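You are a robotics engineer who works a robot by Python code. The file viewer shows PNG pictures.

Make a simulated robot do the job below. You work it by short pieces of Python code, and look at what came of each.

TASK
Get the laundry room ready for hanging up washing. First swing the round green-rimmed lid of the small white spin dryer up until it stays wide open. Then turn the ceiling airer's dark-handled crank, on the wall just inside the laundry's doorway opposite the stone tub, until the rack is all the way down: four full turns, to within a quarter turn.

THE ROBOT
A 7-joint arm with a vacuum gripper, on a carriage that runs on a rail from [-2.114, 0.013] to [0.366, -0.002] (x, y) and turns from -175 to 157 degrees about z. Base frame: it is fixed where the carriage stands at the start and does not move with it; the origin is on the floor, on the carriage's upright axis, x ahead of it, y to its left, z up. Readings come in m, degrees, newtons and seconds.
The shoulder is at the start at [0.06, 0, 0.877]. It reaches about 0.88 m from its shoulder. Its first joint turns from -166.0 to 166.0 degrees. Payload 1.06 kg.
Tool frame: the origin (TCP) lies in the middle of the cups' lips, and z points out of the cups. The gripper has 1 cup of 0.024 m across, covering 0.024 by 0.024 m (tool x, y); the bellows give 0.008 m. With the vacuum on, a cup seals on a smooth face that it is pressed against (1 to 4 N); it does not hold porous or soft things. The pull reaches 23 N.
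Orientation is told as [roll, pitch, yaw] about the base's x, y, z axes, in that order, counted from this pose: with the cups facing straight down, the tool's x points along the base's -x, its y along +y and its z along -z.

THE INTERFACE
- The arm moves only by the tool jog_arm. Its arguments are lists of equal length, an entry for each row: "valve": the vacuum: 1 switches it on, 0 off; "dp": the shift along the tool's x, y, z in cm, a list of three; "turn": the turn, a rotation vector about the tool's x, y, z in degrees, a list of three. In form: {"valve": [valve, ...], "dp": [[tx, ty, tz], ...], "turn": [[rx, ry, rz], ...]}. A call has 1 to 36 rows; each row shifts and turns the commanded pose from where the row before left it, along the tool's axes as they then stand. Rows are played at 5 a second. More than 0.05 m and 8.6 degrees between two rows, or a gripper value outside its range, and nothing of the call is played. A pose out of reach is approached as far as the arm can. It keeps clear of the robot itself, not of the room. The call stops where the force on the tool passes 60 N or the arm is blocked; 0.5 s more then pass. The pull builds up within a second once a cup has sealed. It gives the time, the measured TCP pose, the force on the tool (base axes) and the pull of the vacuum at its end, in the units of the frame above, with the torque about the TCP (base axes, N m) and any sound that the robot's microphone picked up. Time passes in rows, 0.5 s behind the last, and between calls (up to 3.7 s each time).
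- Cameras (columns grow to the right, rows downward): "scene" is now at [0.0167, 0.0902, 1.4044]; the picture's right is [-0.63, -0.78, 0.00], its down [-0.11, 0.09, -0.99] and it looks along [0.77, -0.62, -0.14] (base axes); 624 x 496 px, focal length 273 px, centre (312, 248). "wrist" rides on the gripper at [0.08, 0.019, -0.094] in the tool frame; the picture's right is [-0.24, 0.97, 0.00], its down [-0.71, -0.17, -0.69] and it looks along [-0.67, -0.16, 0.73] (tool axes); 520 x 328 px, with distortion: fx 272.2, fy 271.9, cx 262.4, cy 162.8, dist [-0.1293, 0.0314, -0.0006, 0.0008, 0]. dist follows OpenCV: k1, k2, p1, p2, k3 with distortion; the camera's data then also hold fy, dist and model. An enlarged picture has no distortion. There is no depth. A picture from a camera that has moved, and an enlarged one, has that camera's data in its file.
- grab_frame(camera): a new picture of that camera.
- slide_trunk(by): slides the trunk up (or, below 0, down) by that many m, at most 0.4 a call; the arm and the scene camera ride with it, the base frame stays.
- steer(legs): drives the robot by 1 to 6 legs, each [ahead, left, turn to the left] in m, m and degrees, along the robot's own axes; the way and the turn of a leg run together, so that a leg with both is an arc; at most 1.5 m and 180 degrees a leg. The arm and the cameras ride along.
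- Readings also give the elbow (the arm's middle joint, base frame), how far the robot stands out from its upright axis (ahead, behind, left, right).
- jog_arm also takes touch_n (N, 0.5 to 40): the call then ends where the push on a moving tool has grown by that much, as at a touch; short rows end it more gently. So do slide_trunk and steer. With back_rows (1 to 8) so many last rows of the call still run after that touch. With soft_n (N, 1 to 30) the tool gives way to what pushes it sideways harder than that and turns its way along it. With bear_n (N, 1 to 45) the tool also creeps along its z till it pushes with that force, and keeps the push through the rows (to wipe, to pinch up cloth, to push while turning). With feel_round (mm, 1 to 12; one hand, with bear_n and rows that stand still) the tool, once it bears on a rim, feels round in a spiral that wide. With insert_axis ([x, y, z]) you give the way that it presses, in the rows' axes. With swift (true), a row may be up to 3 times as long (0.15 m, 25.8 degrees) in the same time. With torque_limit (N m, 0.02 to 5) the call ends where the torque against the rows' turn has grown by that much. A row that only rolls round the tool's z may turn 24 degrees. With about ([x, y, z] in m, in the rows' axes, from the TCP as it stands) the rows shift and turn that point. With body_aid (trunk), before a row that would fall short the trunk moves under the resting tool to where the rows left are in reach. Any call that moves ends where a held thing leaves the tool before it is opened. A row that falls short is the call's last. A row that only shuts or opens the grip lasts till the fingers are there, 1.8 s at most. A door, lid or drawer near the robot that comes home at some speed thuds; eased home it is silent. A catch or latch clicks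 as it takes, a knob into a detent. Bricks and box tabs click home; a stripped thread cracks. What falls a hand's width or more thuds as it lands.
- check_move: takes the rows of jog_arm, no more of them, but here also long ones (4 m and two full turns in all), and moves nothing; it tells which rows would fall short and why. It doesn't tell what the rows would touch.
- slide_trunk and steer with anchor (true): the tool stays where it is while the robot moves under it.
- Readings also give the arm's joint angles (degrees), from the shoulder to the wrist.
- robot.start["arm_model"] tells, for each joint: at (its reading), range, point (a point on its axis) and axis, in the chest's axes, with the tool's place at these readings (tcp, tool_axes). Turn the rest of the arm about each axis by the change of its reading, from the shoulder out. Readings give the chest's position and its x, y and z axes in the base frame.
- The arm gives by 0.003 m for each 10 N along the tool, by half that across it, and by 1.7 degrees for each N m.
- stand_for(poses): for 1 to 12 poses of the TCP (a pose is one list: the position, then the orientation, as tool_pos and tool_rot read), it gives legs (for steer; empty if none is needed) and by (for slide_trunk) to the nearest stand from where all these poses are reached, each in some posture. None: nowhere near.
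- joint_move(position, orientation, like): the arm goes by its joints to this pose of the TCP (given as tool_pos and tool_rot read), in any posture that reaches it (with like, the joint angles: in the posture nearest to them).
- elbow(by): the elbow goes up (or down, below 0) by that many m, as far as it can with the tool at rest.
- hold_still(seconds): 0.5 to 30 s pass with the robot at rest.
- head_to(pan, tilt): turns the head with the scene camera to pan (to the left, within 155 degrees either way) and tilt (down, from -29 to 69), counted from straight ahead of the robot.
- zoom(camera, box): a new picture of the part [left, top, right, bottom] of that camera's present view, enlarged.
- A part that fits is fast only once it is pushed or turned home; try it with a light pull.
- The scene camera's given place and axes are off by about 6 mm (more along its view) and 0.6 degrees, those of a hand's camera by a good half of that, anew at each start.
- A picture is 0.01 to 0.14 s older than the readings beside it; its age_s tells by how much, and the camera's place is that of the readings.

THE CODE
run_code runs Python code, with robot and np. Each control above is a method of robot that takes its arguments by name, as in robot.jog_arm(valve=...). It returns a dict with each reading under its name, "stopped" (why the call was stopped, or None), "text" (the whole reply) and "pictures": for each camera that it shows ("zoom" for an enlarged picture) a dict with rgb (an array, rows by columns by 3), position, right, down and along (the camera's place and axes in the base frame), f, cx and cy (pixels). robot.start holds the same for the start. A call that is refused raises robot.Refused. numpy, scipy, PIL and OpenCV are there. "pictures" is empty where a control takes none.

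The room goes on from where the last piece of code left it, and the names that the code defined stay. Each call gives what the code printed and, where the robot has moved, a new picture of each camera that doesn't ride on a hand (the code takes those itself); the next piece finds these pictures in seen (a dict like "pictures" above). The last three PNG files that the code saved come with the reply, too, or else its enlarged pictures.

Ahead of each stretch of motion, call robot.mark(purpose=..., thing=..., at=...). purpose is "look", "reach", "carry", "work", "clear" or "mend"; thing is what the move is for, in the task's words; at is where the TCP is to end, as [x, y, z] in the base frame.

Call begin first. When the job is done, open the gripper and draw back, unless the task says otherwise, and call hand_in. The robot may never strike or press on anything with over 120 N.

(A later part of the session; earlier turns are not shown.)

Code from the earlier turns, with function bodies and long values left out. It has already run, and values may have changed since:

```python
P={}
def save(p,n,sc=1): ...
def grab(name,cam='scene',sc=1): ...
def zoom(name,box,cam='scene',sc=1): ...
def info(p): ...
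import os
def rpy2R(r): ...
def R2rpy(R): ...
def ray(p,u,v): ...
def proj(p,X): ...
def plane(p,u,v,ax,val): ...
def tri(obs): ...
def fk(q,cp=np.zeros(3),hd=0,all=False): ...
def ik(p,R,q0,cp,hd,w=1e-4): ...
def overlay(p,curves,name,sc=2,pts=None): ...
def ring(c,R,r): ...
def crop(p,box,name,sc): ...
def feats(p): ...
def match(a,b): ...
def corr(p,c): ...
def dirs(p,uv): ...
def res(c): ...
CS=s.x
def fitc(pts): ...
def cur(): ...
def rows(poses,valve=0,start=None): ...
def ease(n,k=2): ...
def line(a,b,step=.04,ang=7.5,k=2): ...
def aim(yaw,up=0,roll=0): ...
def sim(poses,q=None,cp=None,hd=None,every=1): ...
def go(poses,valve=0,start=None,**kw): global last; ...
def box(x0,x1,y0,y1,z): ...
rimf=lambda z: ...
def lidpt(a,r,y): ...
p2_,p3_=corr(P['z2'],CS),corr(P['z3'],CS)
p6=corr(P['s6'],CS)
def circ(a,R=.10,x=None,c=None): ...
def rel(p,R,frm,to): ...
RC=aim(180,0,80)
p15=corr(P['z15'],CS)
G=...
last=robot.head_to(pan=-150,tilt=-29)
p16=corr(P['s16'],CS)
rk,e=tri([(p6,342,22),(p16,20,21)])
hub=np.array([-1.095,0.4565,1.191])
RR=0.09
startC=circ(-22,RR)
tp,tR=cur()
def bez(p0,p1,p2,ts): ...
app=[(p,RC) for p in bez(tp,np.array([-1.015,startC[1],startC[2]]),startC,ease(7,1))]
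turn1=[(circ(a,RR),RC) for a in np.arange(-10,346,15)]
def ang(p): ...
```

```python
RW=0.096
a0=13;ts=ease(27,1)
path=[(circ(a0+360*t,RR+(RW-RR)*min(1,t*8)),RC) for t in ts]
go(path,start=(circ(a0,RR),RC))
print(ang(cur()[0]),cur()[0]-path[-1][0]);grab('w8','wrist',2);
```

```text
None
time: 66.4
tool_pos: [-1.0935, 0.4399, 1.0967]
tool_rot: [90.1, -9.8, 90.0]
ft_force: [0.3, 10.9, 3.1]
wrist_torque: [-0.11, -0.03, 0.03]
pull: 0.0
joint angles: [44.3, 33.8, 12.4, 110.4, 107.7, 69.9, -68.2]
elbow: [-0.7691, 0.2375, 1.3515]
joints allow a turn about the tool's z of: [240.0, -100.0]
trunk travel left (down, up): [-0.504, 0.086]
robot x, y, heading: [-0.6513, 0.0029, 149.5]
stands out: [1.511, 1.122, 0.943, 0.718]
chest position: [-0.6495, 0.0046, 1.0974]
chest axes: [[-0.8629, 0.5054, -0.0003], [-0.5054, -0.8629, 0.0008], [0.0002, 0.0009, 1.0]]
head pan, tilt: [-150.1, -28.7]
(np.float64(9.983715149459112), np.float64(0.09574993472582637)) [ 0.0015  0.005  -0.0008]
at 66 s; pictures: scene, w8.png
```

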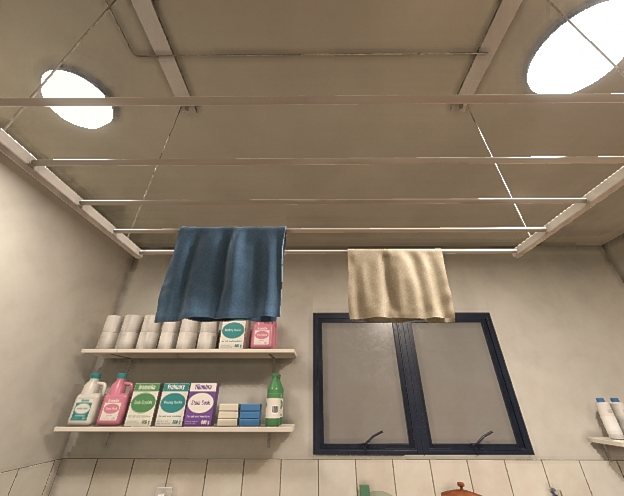

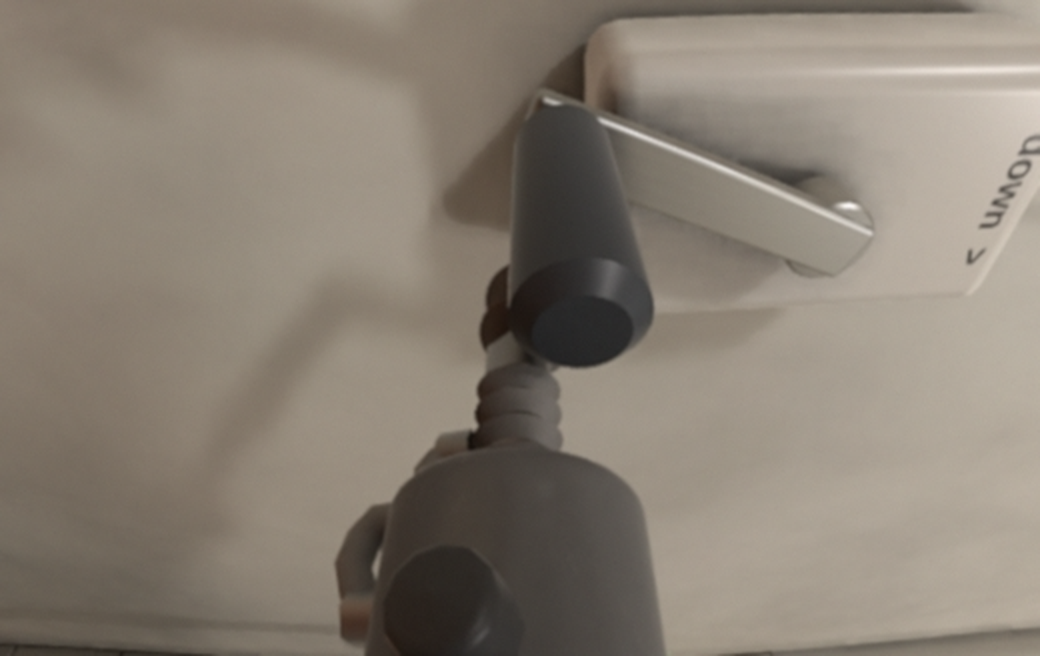

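```python
print(plane(corr(seen['scene'],CS),139,257,0,.1367))
a0=373
for a1 in (853,):
    ts=ease(33,1);path=[(circ(a0+(a1-a0)*t,RW),RC) for t in ts]
    go(path,start=(circ(a0,RW),RC));a0=a1
    print(ang(cur()[0]),cur()[0]-path[-1][0])
grab('w9','wrist',2);
```

```text
[0.1367 0.3809 2.0673]
None
time: 73.4
tool_pos: [-1.0966, 0.3856, 1.254]
tool_rot: [90.2, -10.1, 90.2]
ft_force: [0.9, -3.9, -6.7]
wrist_torque: [-0.04, 0.14, -0.13]
pull: 0.1
joint angles: [47.2, 10.5, 18.2, 113.9, 105.7, 63.8, -48.5]
elbow: [-0.7348, 0.1232, 1.4159]
joints allow a turn about the tool's z of: [220.0, -120.0]
trunk travel left (down, up): [-0.504, 0.086]
robot x, y, heading: [-0.6513, 0.0029, 149.6]
stands out: [1.511, 1.122, 0.942, 0.718]
chest position: [-0.6499, 0.0035, 1.0969]
chest axes: [[-0.8631, 0.5051, 0.0], [-0.5051, -0.8631, -0.0004], [-0.0002, -0.0003, 1.0]]
head pan, tilt: [-150.1, -28.7]
(np.float64(131.62350592812479), np.float64(0.09484624399521573)) [-0.0016 -0.0007 -0.0025]
at 73 s; pictures: scene, w9.png
```

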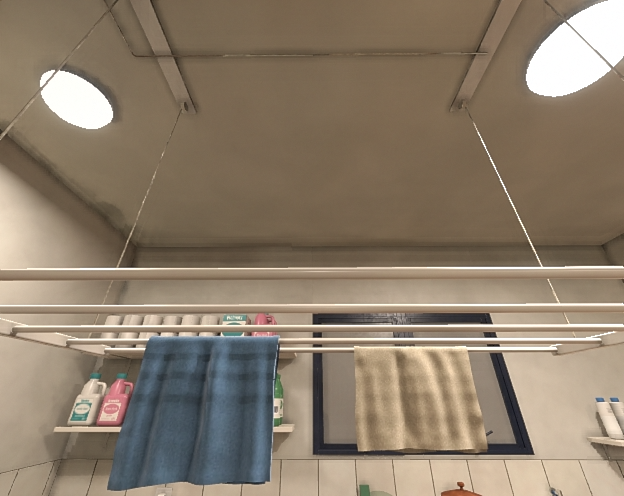

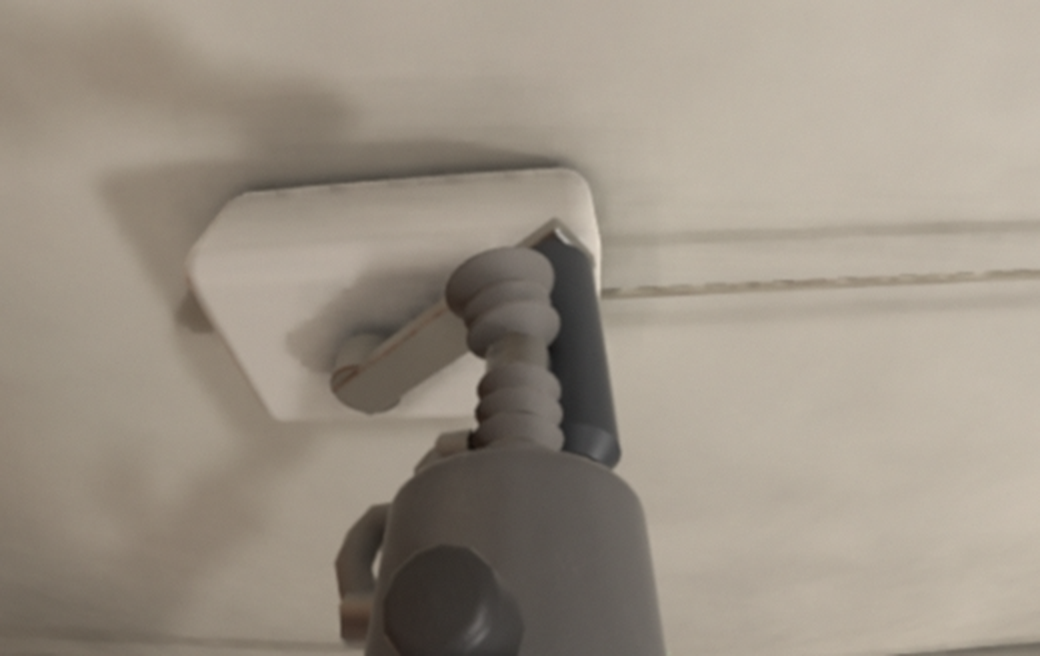

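```python
print(plane(corr(seen['scene'],CS),104,355,0,.1367))
robot.mark(purpose='look',thing='airer rack',at=list(last['tool_pos']))
last=robot.head_to(pan=-150,tilt=32);print(last['text'])
```

```text
[0.1367 0.3824 1.7836]
time: 75.1
tool_pos: [-1.0965, 0.3858, 1.2543]
tool_rot: [90.2, -10.1, 90.2]
ft_force: [0.1, -3.3, -5.2]
wrist_torque: [-0.03, 0.08, -0.1]
pull: 0.0
joint angles: [47.1, 10.5, 18.2, 113.9, 105.7, 63.7, -48.5]
elbow: [-0.7305, 0.1259, 1.4127]
trunk travel left (down, up): [-0.504, 0.086]
robot x, y, heading: [-0.6513, 0.0029, 149.5]
stands out: [1.511, 1.122, 0.942, 0.718]
chest position: [-0.6499, 0.0036, 1.0969]
chest axes: [[-0.8629, 0.5053, -0.0001], [-0.5053, -0.8629, -0.0004], [-0.0002, -0.0003, 1.0]]
head pan, tilt: [-150.1, 32.0]
at 75 s; pictures: scene
```

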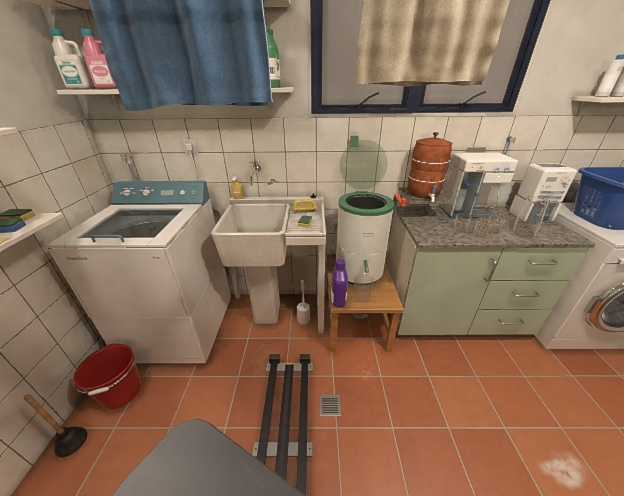

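```python
robot.mark(purpose='work',thing='airer crank',at=circ(-12,RW).tolist())
a1=1375
ts=ease(36,1);path=[(circ(a0+(a1-a0)*t,RW),RC) for t in ts]
go(path,start=(circ(a0,RW),RC));a0=a1
print(ang(cur()[0]),cur()[0]-path[-1][0])
grab('w10','wrist',2);
```

```text
None
time: 82.8
tool_pos: [-1.096, 0.5451, 1.1501]
tool_rot: [89.9, -10.1, 90.1]
ft_force: [0.2, -0.4, 0.8]
wrist_torque: [0.01, 0.04, 0.01]
pull: 0.0
joint angles: [51.2, 41.9, 18.3, 85.3, 93.8, 65.1, -48.9]
elbow: [-0.7509, 0.277, 1.3205]
joints allow a turn about the tool's z of: [220.0, -120.0]
trunk travel left (down, up): [-0.504, 0.086]
robot x, y, heading: [-0.6514, 0.0029, 149.5]
stands out: [1.511, 1.122, 0.943, 0.718]
chest position: [-0.6496, 0.0041, 1.0967]
chest axes: [[-0.8629, 0.5054, -0.0002], [-0.5054, -0.8629, 0.0002], [-0.0001, 0.0002, 1.0]]
head pan, tilt: [-150.1, 32.0]
(np.float64(-65.22075867398111), np.float64(0.09758468117486481)) [-0.001   0.0016 -0.0003]
at 83 s; pictures: scene, w10.png
```

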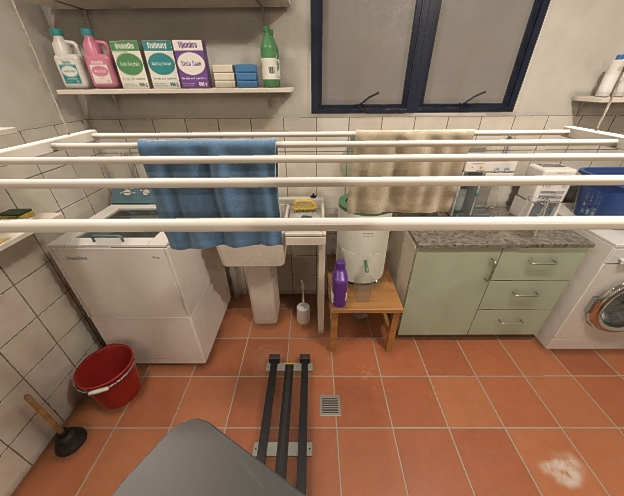

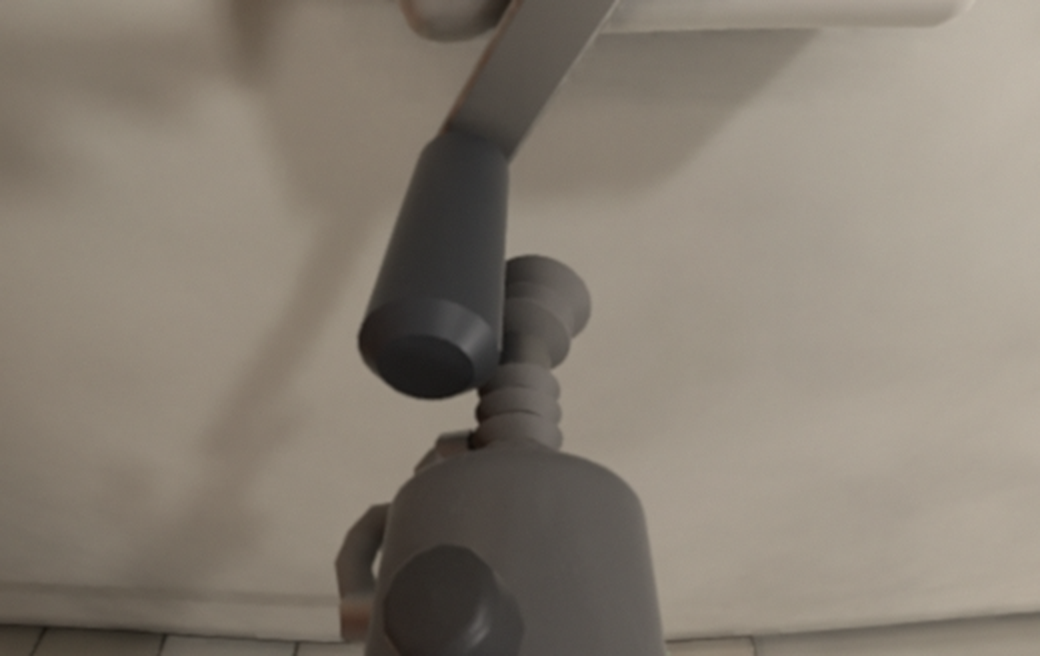

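```python
def hang(p,u,v): return ang(plane(p,u/2,v/2,0,-1.0605))
print(hang(P['w6'],434,288),hang(P['w7'],541,324),hang(P['w8'],582,331),hang(P['w10'],428,366))
print(plane(corr(seen['scene'],CS),92,135,0,.1367))
aa=[-58,-51,-44,-37,-30,-24,-19,-16,-14]+list(np.arange(-12.8,-2,1.2))
go([(circ(a,RW),RC) for a in aa],start=(circ(a0,RW),RC),touch_n=17)
print(ang(cur()[0]));grab('w11','wrist',2);
```

```text
(np.float64(1.0326326514781932), np.float64(0.0909606093819331)) (np.float64(26.353597725825665), np.float64(0.0922071031489963)) (np.float64(24.88637022997766), np.float64(0.09166185524678014)) (np.float64(-53.41079779315523), np.float64(0.09006871362409938))
[0.1367 0.3844 1.4817]
stopped in row 16: the force on the tool changed by as much as was asked; the commanded pose now lies on the row's line, as far along as the tool got
time: 88.2
tool_pos: [-1.0944, 0.4765, 1.0953]
tool_rot: [89.8, -10.0, 90.1]
ft_force: [-0.8, 4.4, 1.1]
wrist_torque: [0.0, 0.0, 0.01]
pull: 0.1
joint angles: [52.1, 39.2, 20.4, 102.4, 101.0, 65.4, -64.9]
elbow: [-0.745, 0.2693, 1.3318]
joints allow a turn about the tool's z of: [230.0, -110.0]
trunk travel left (down, up): [-0.504, 0.086]
robot x, y, heading: [-0.6513, 0.0029, 149.6]
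stands out: [1.511, 1.123, 0.942, 0.718]
chest position: [-0.6495, 0.0042, 1.0968]
chest axes: [[-0.8631, 0.505, -0.0002], [-0.505, -0.8631, 0.0003], [0.0, 0.0003, 1.0]]
head pan, tilt: [-150.1, 32.0]
stopped in row 16: the force on the tool changed by as much as was asked; the commanded pose now lies on the row's line, as far along as the tool got
(np.float64(-11.804146599764744), np.float64(0.0977675303973667))
at 88 s; pictures: scene, w11.png
```

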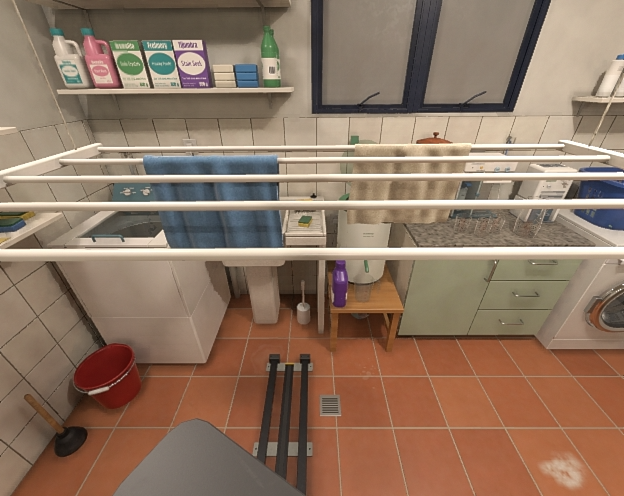

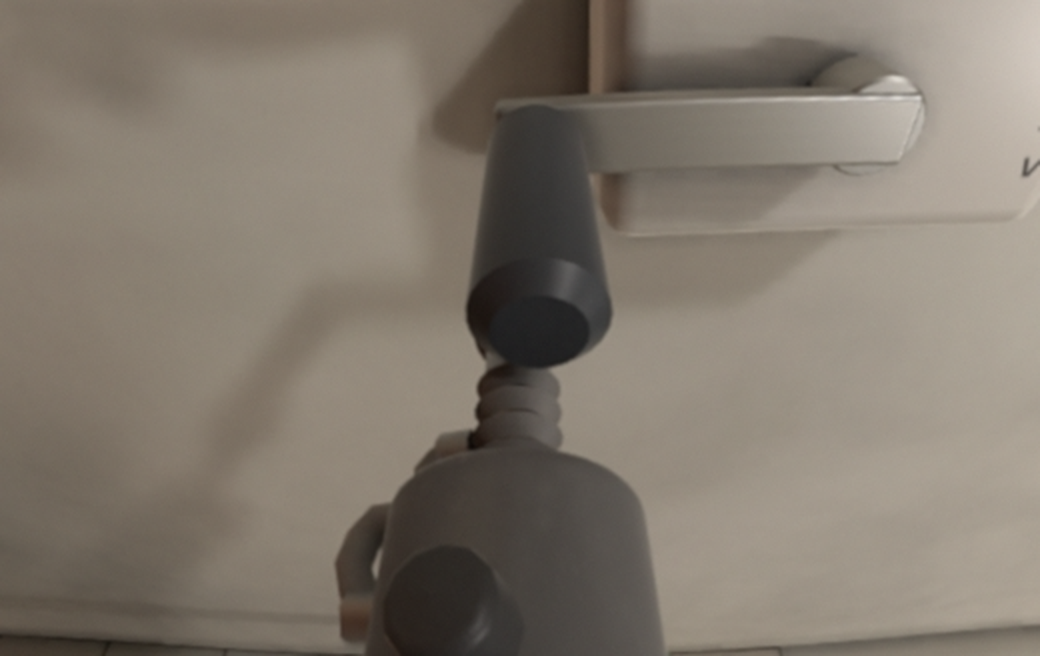

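```python
print(hang(P['w11'],539,330))
tp,tR=cur();end=tp+[.15,.02,.004]
robot.mark(purpose='clear',thing='airer crank',at=end.tolist())
path=[(tp+np.array(d),tR) for d in ([0,.007,.001],[.007,.014,.002],[.03,.019,.004],[.065,.02,.004],[.10,.02,.004],[.132,.02,.004],[.15,.02,.004])]
go(path)
grab('w12','wrist',2);grab('s20');os.remove('s20.png')
print(plane(corr(P['s20'],CS),98,149,0,.1367))
zoom('z20',[290,115,450,330],sc=2);
```

```text
(np.float64(1.4817879419033184), np.float64(0.09188935412307438))
None
time: 90.1
tool_pos: [-0.9451, 0.4951, 1.0997]
tool_rot: [89.8, -10.1, 90.1]
ft_force: [0.3, -0.5, -0.4]
wrist_torque: [-0.02, 0.0, 0.03]
pull: 0.0
joint angles: [65.0, 35.2, 13.3, 107.0, 89.5, 80.4, -61.8]
elbow: [-0.6914, 0.2545, 1.3447]
joints allow a turn about the tool's z of: [230.0, -110.0]
trunk travel left (down, up): [-0.504, 0.086]
robot x, y, heading: [-0.6513, 0.0029, 149.5]
stands out: [1.511, 1.122, 0.942, 0.718]
chest position: [-0.6497, 0.0038, 1.0969]
chest axes: [[-0.863, 0.5053, -0.0001], [-0.5053, -0.863, -0.0001], [-0.0001, 0.0, 1.0]]
head pan, tilt: [-150.1, 32.0]
[0.1367 0.3836 1.4488]
at 90 s; pictures: scene, w12.png, z20.png
```

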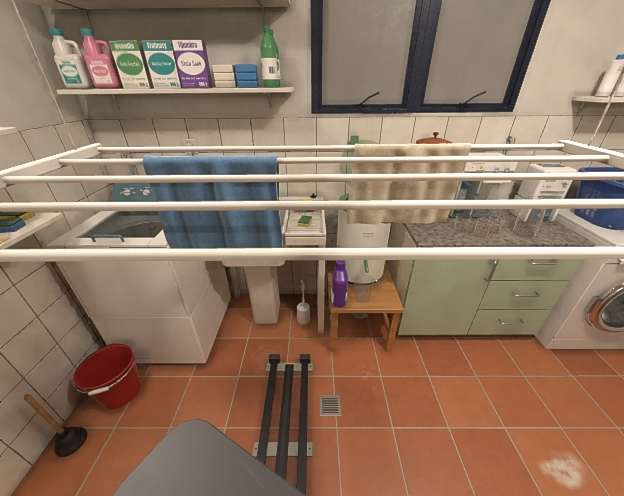

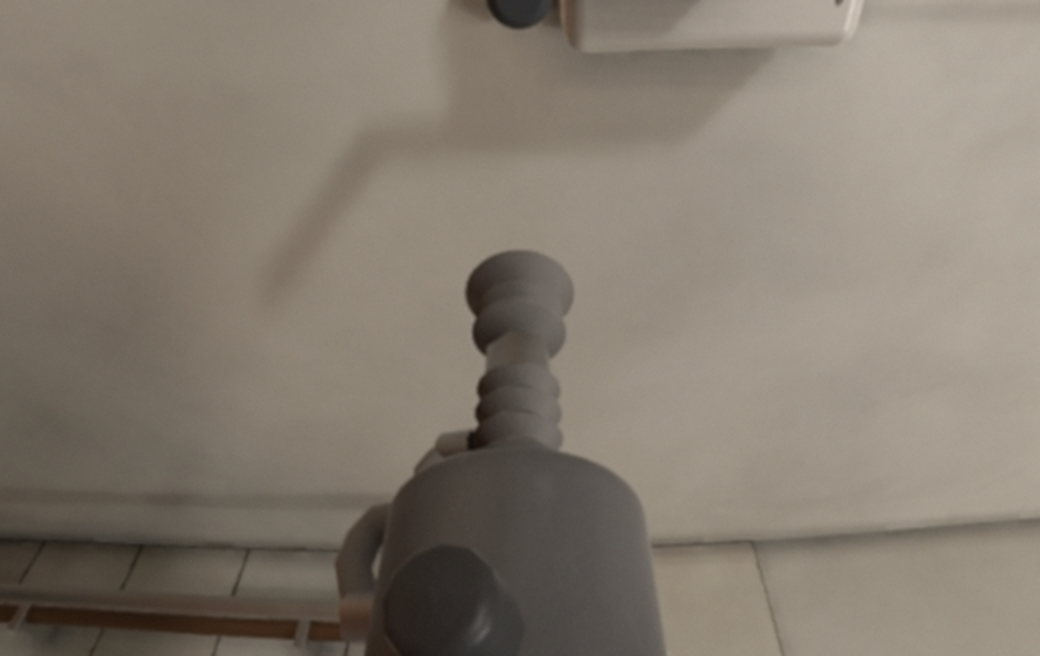

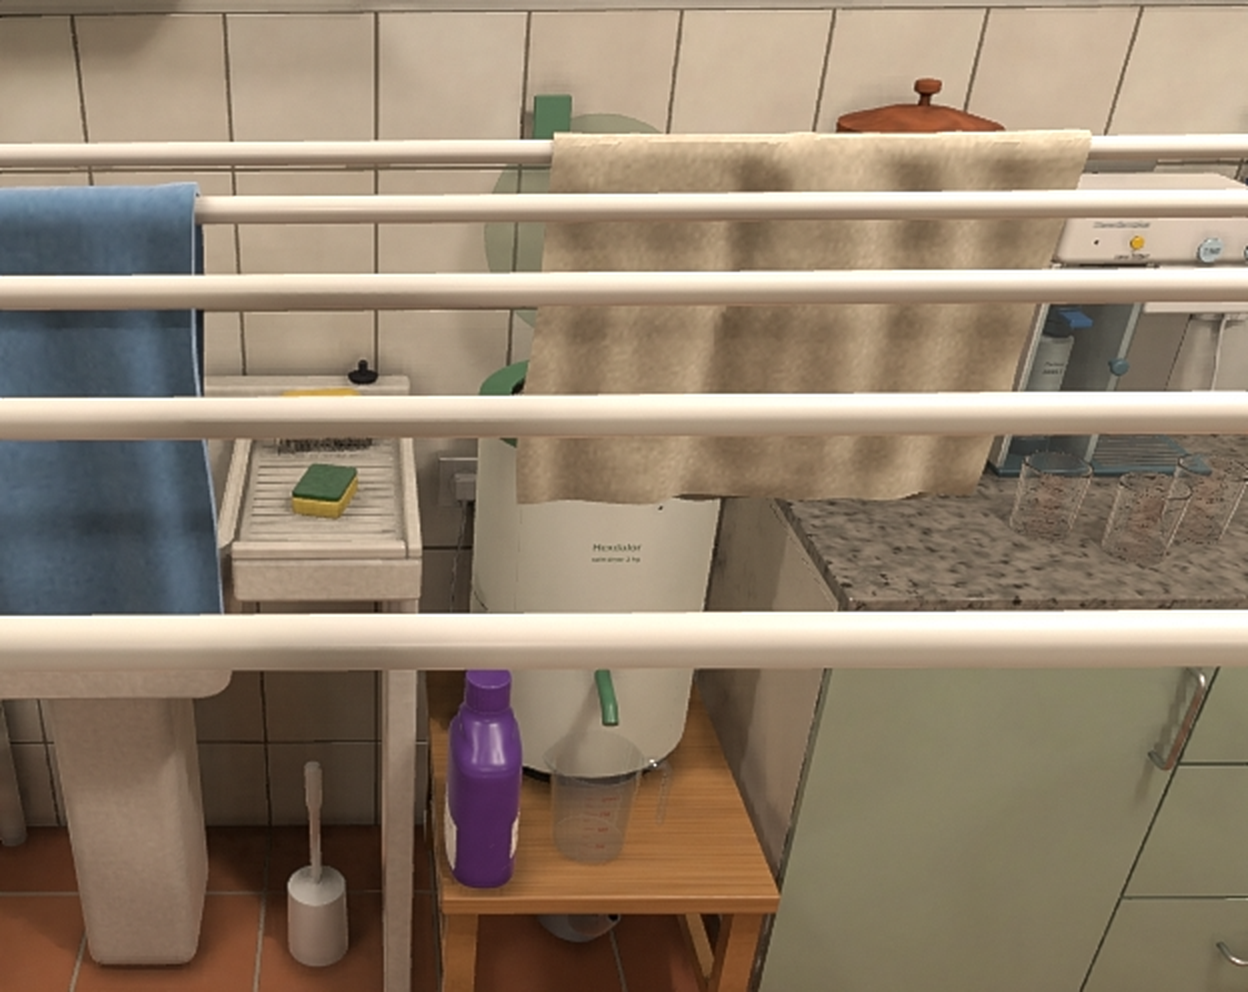

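Request:
hand_in()

```text
Handed in.
```

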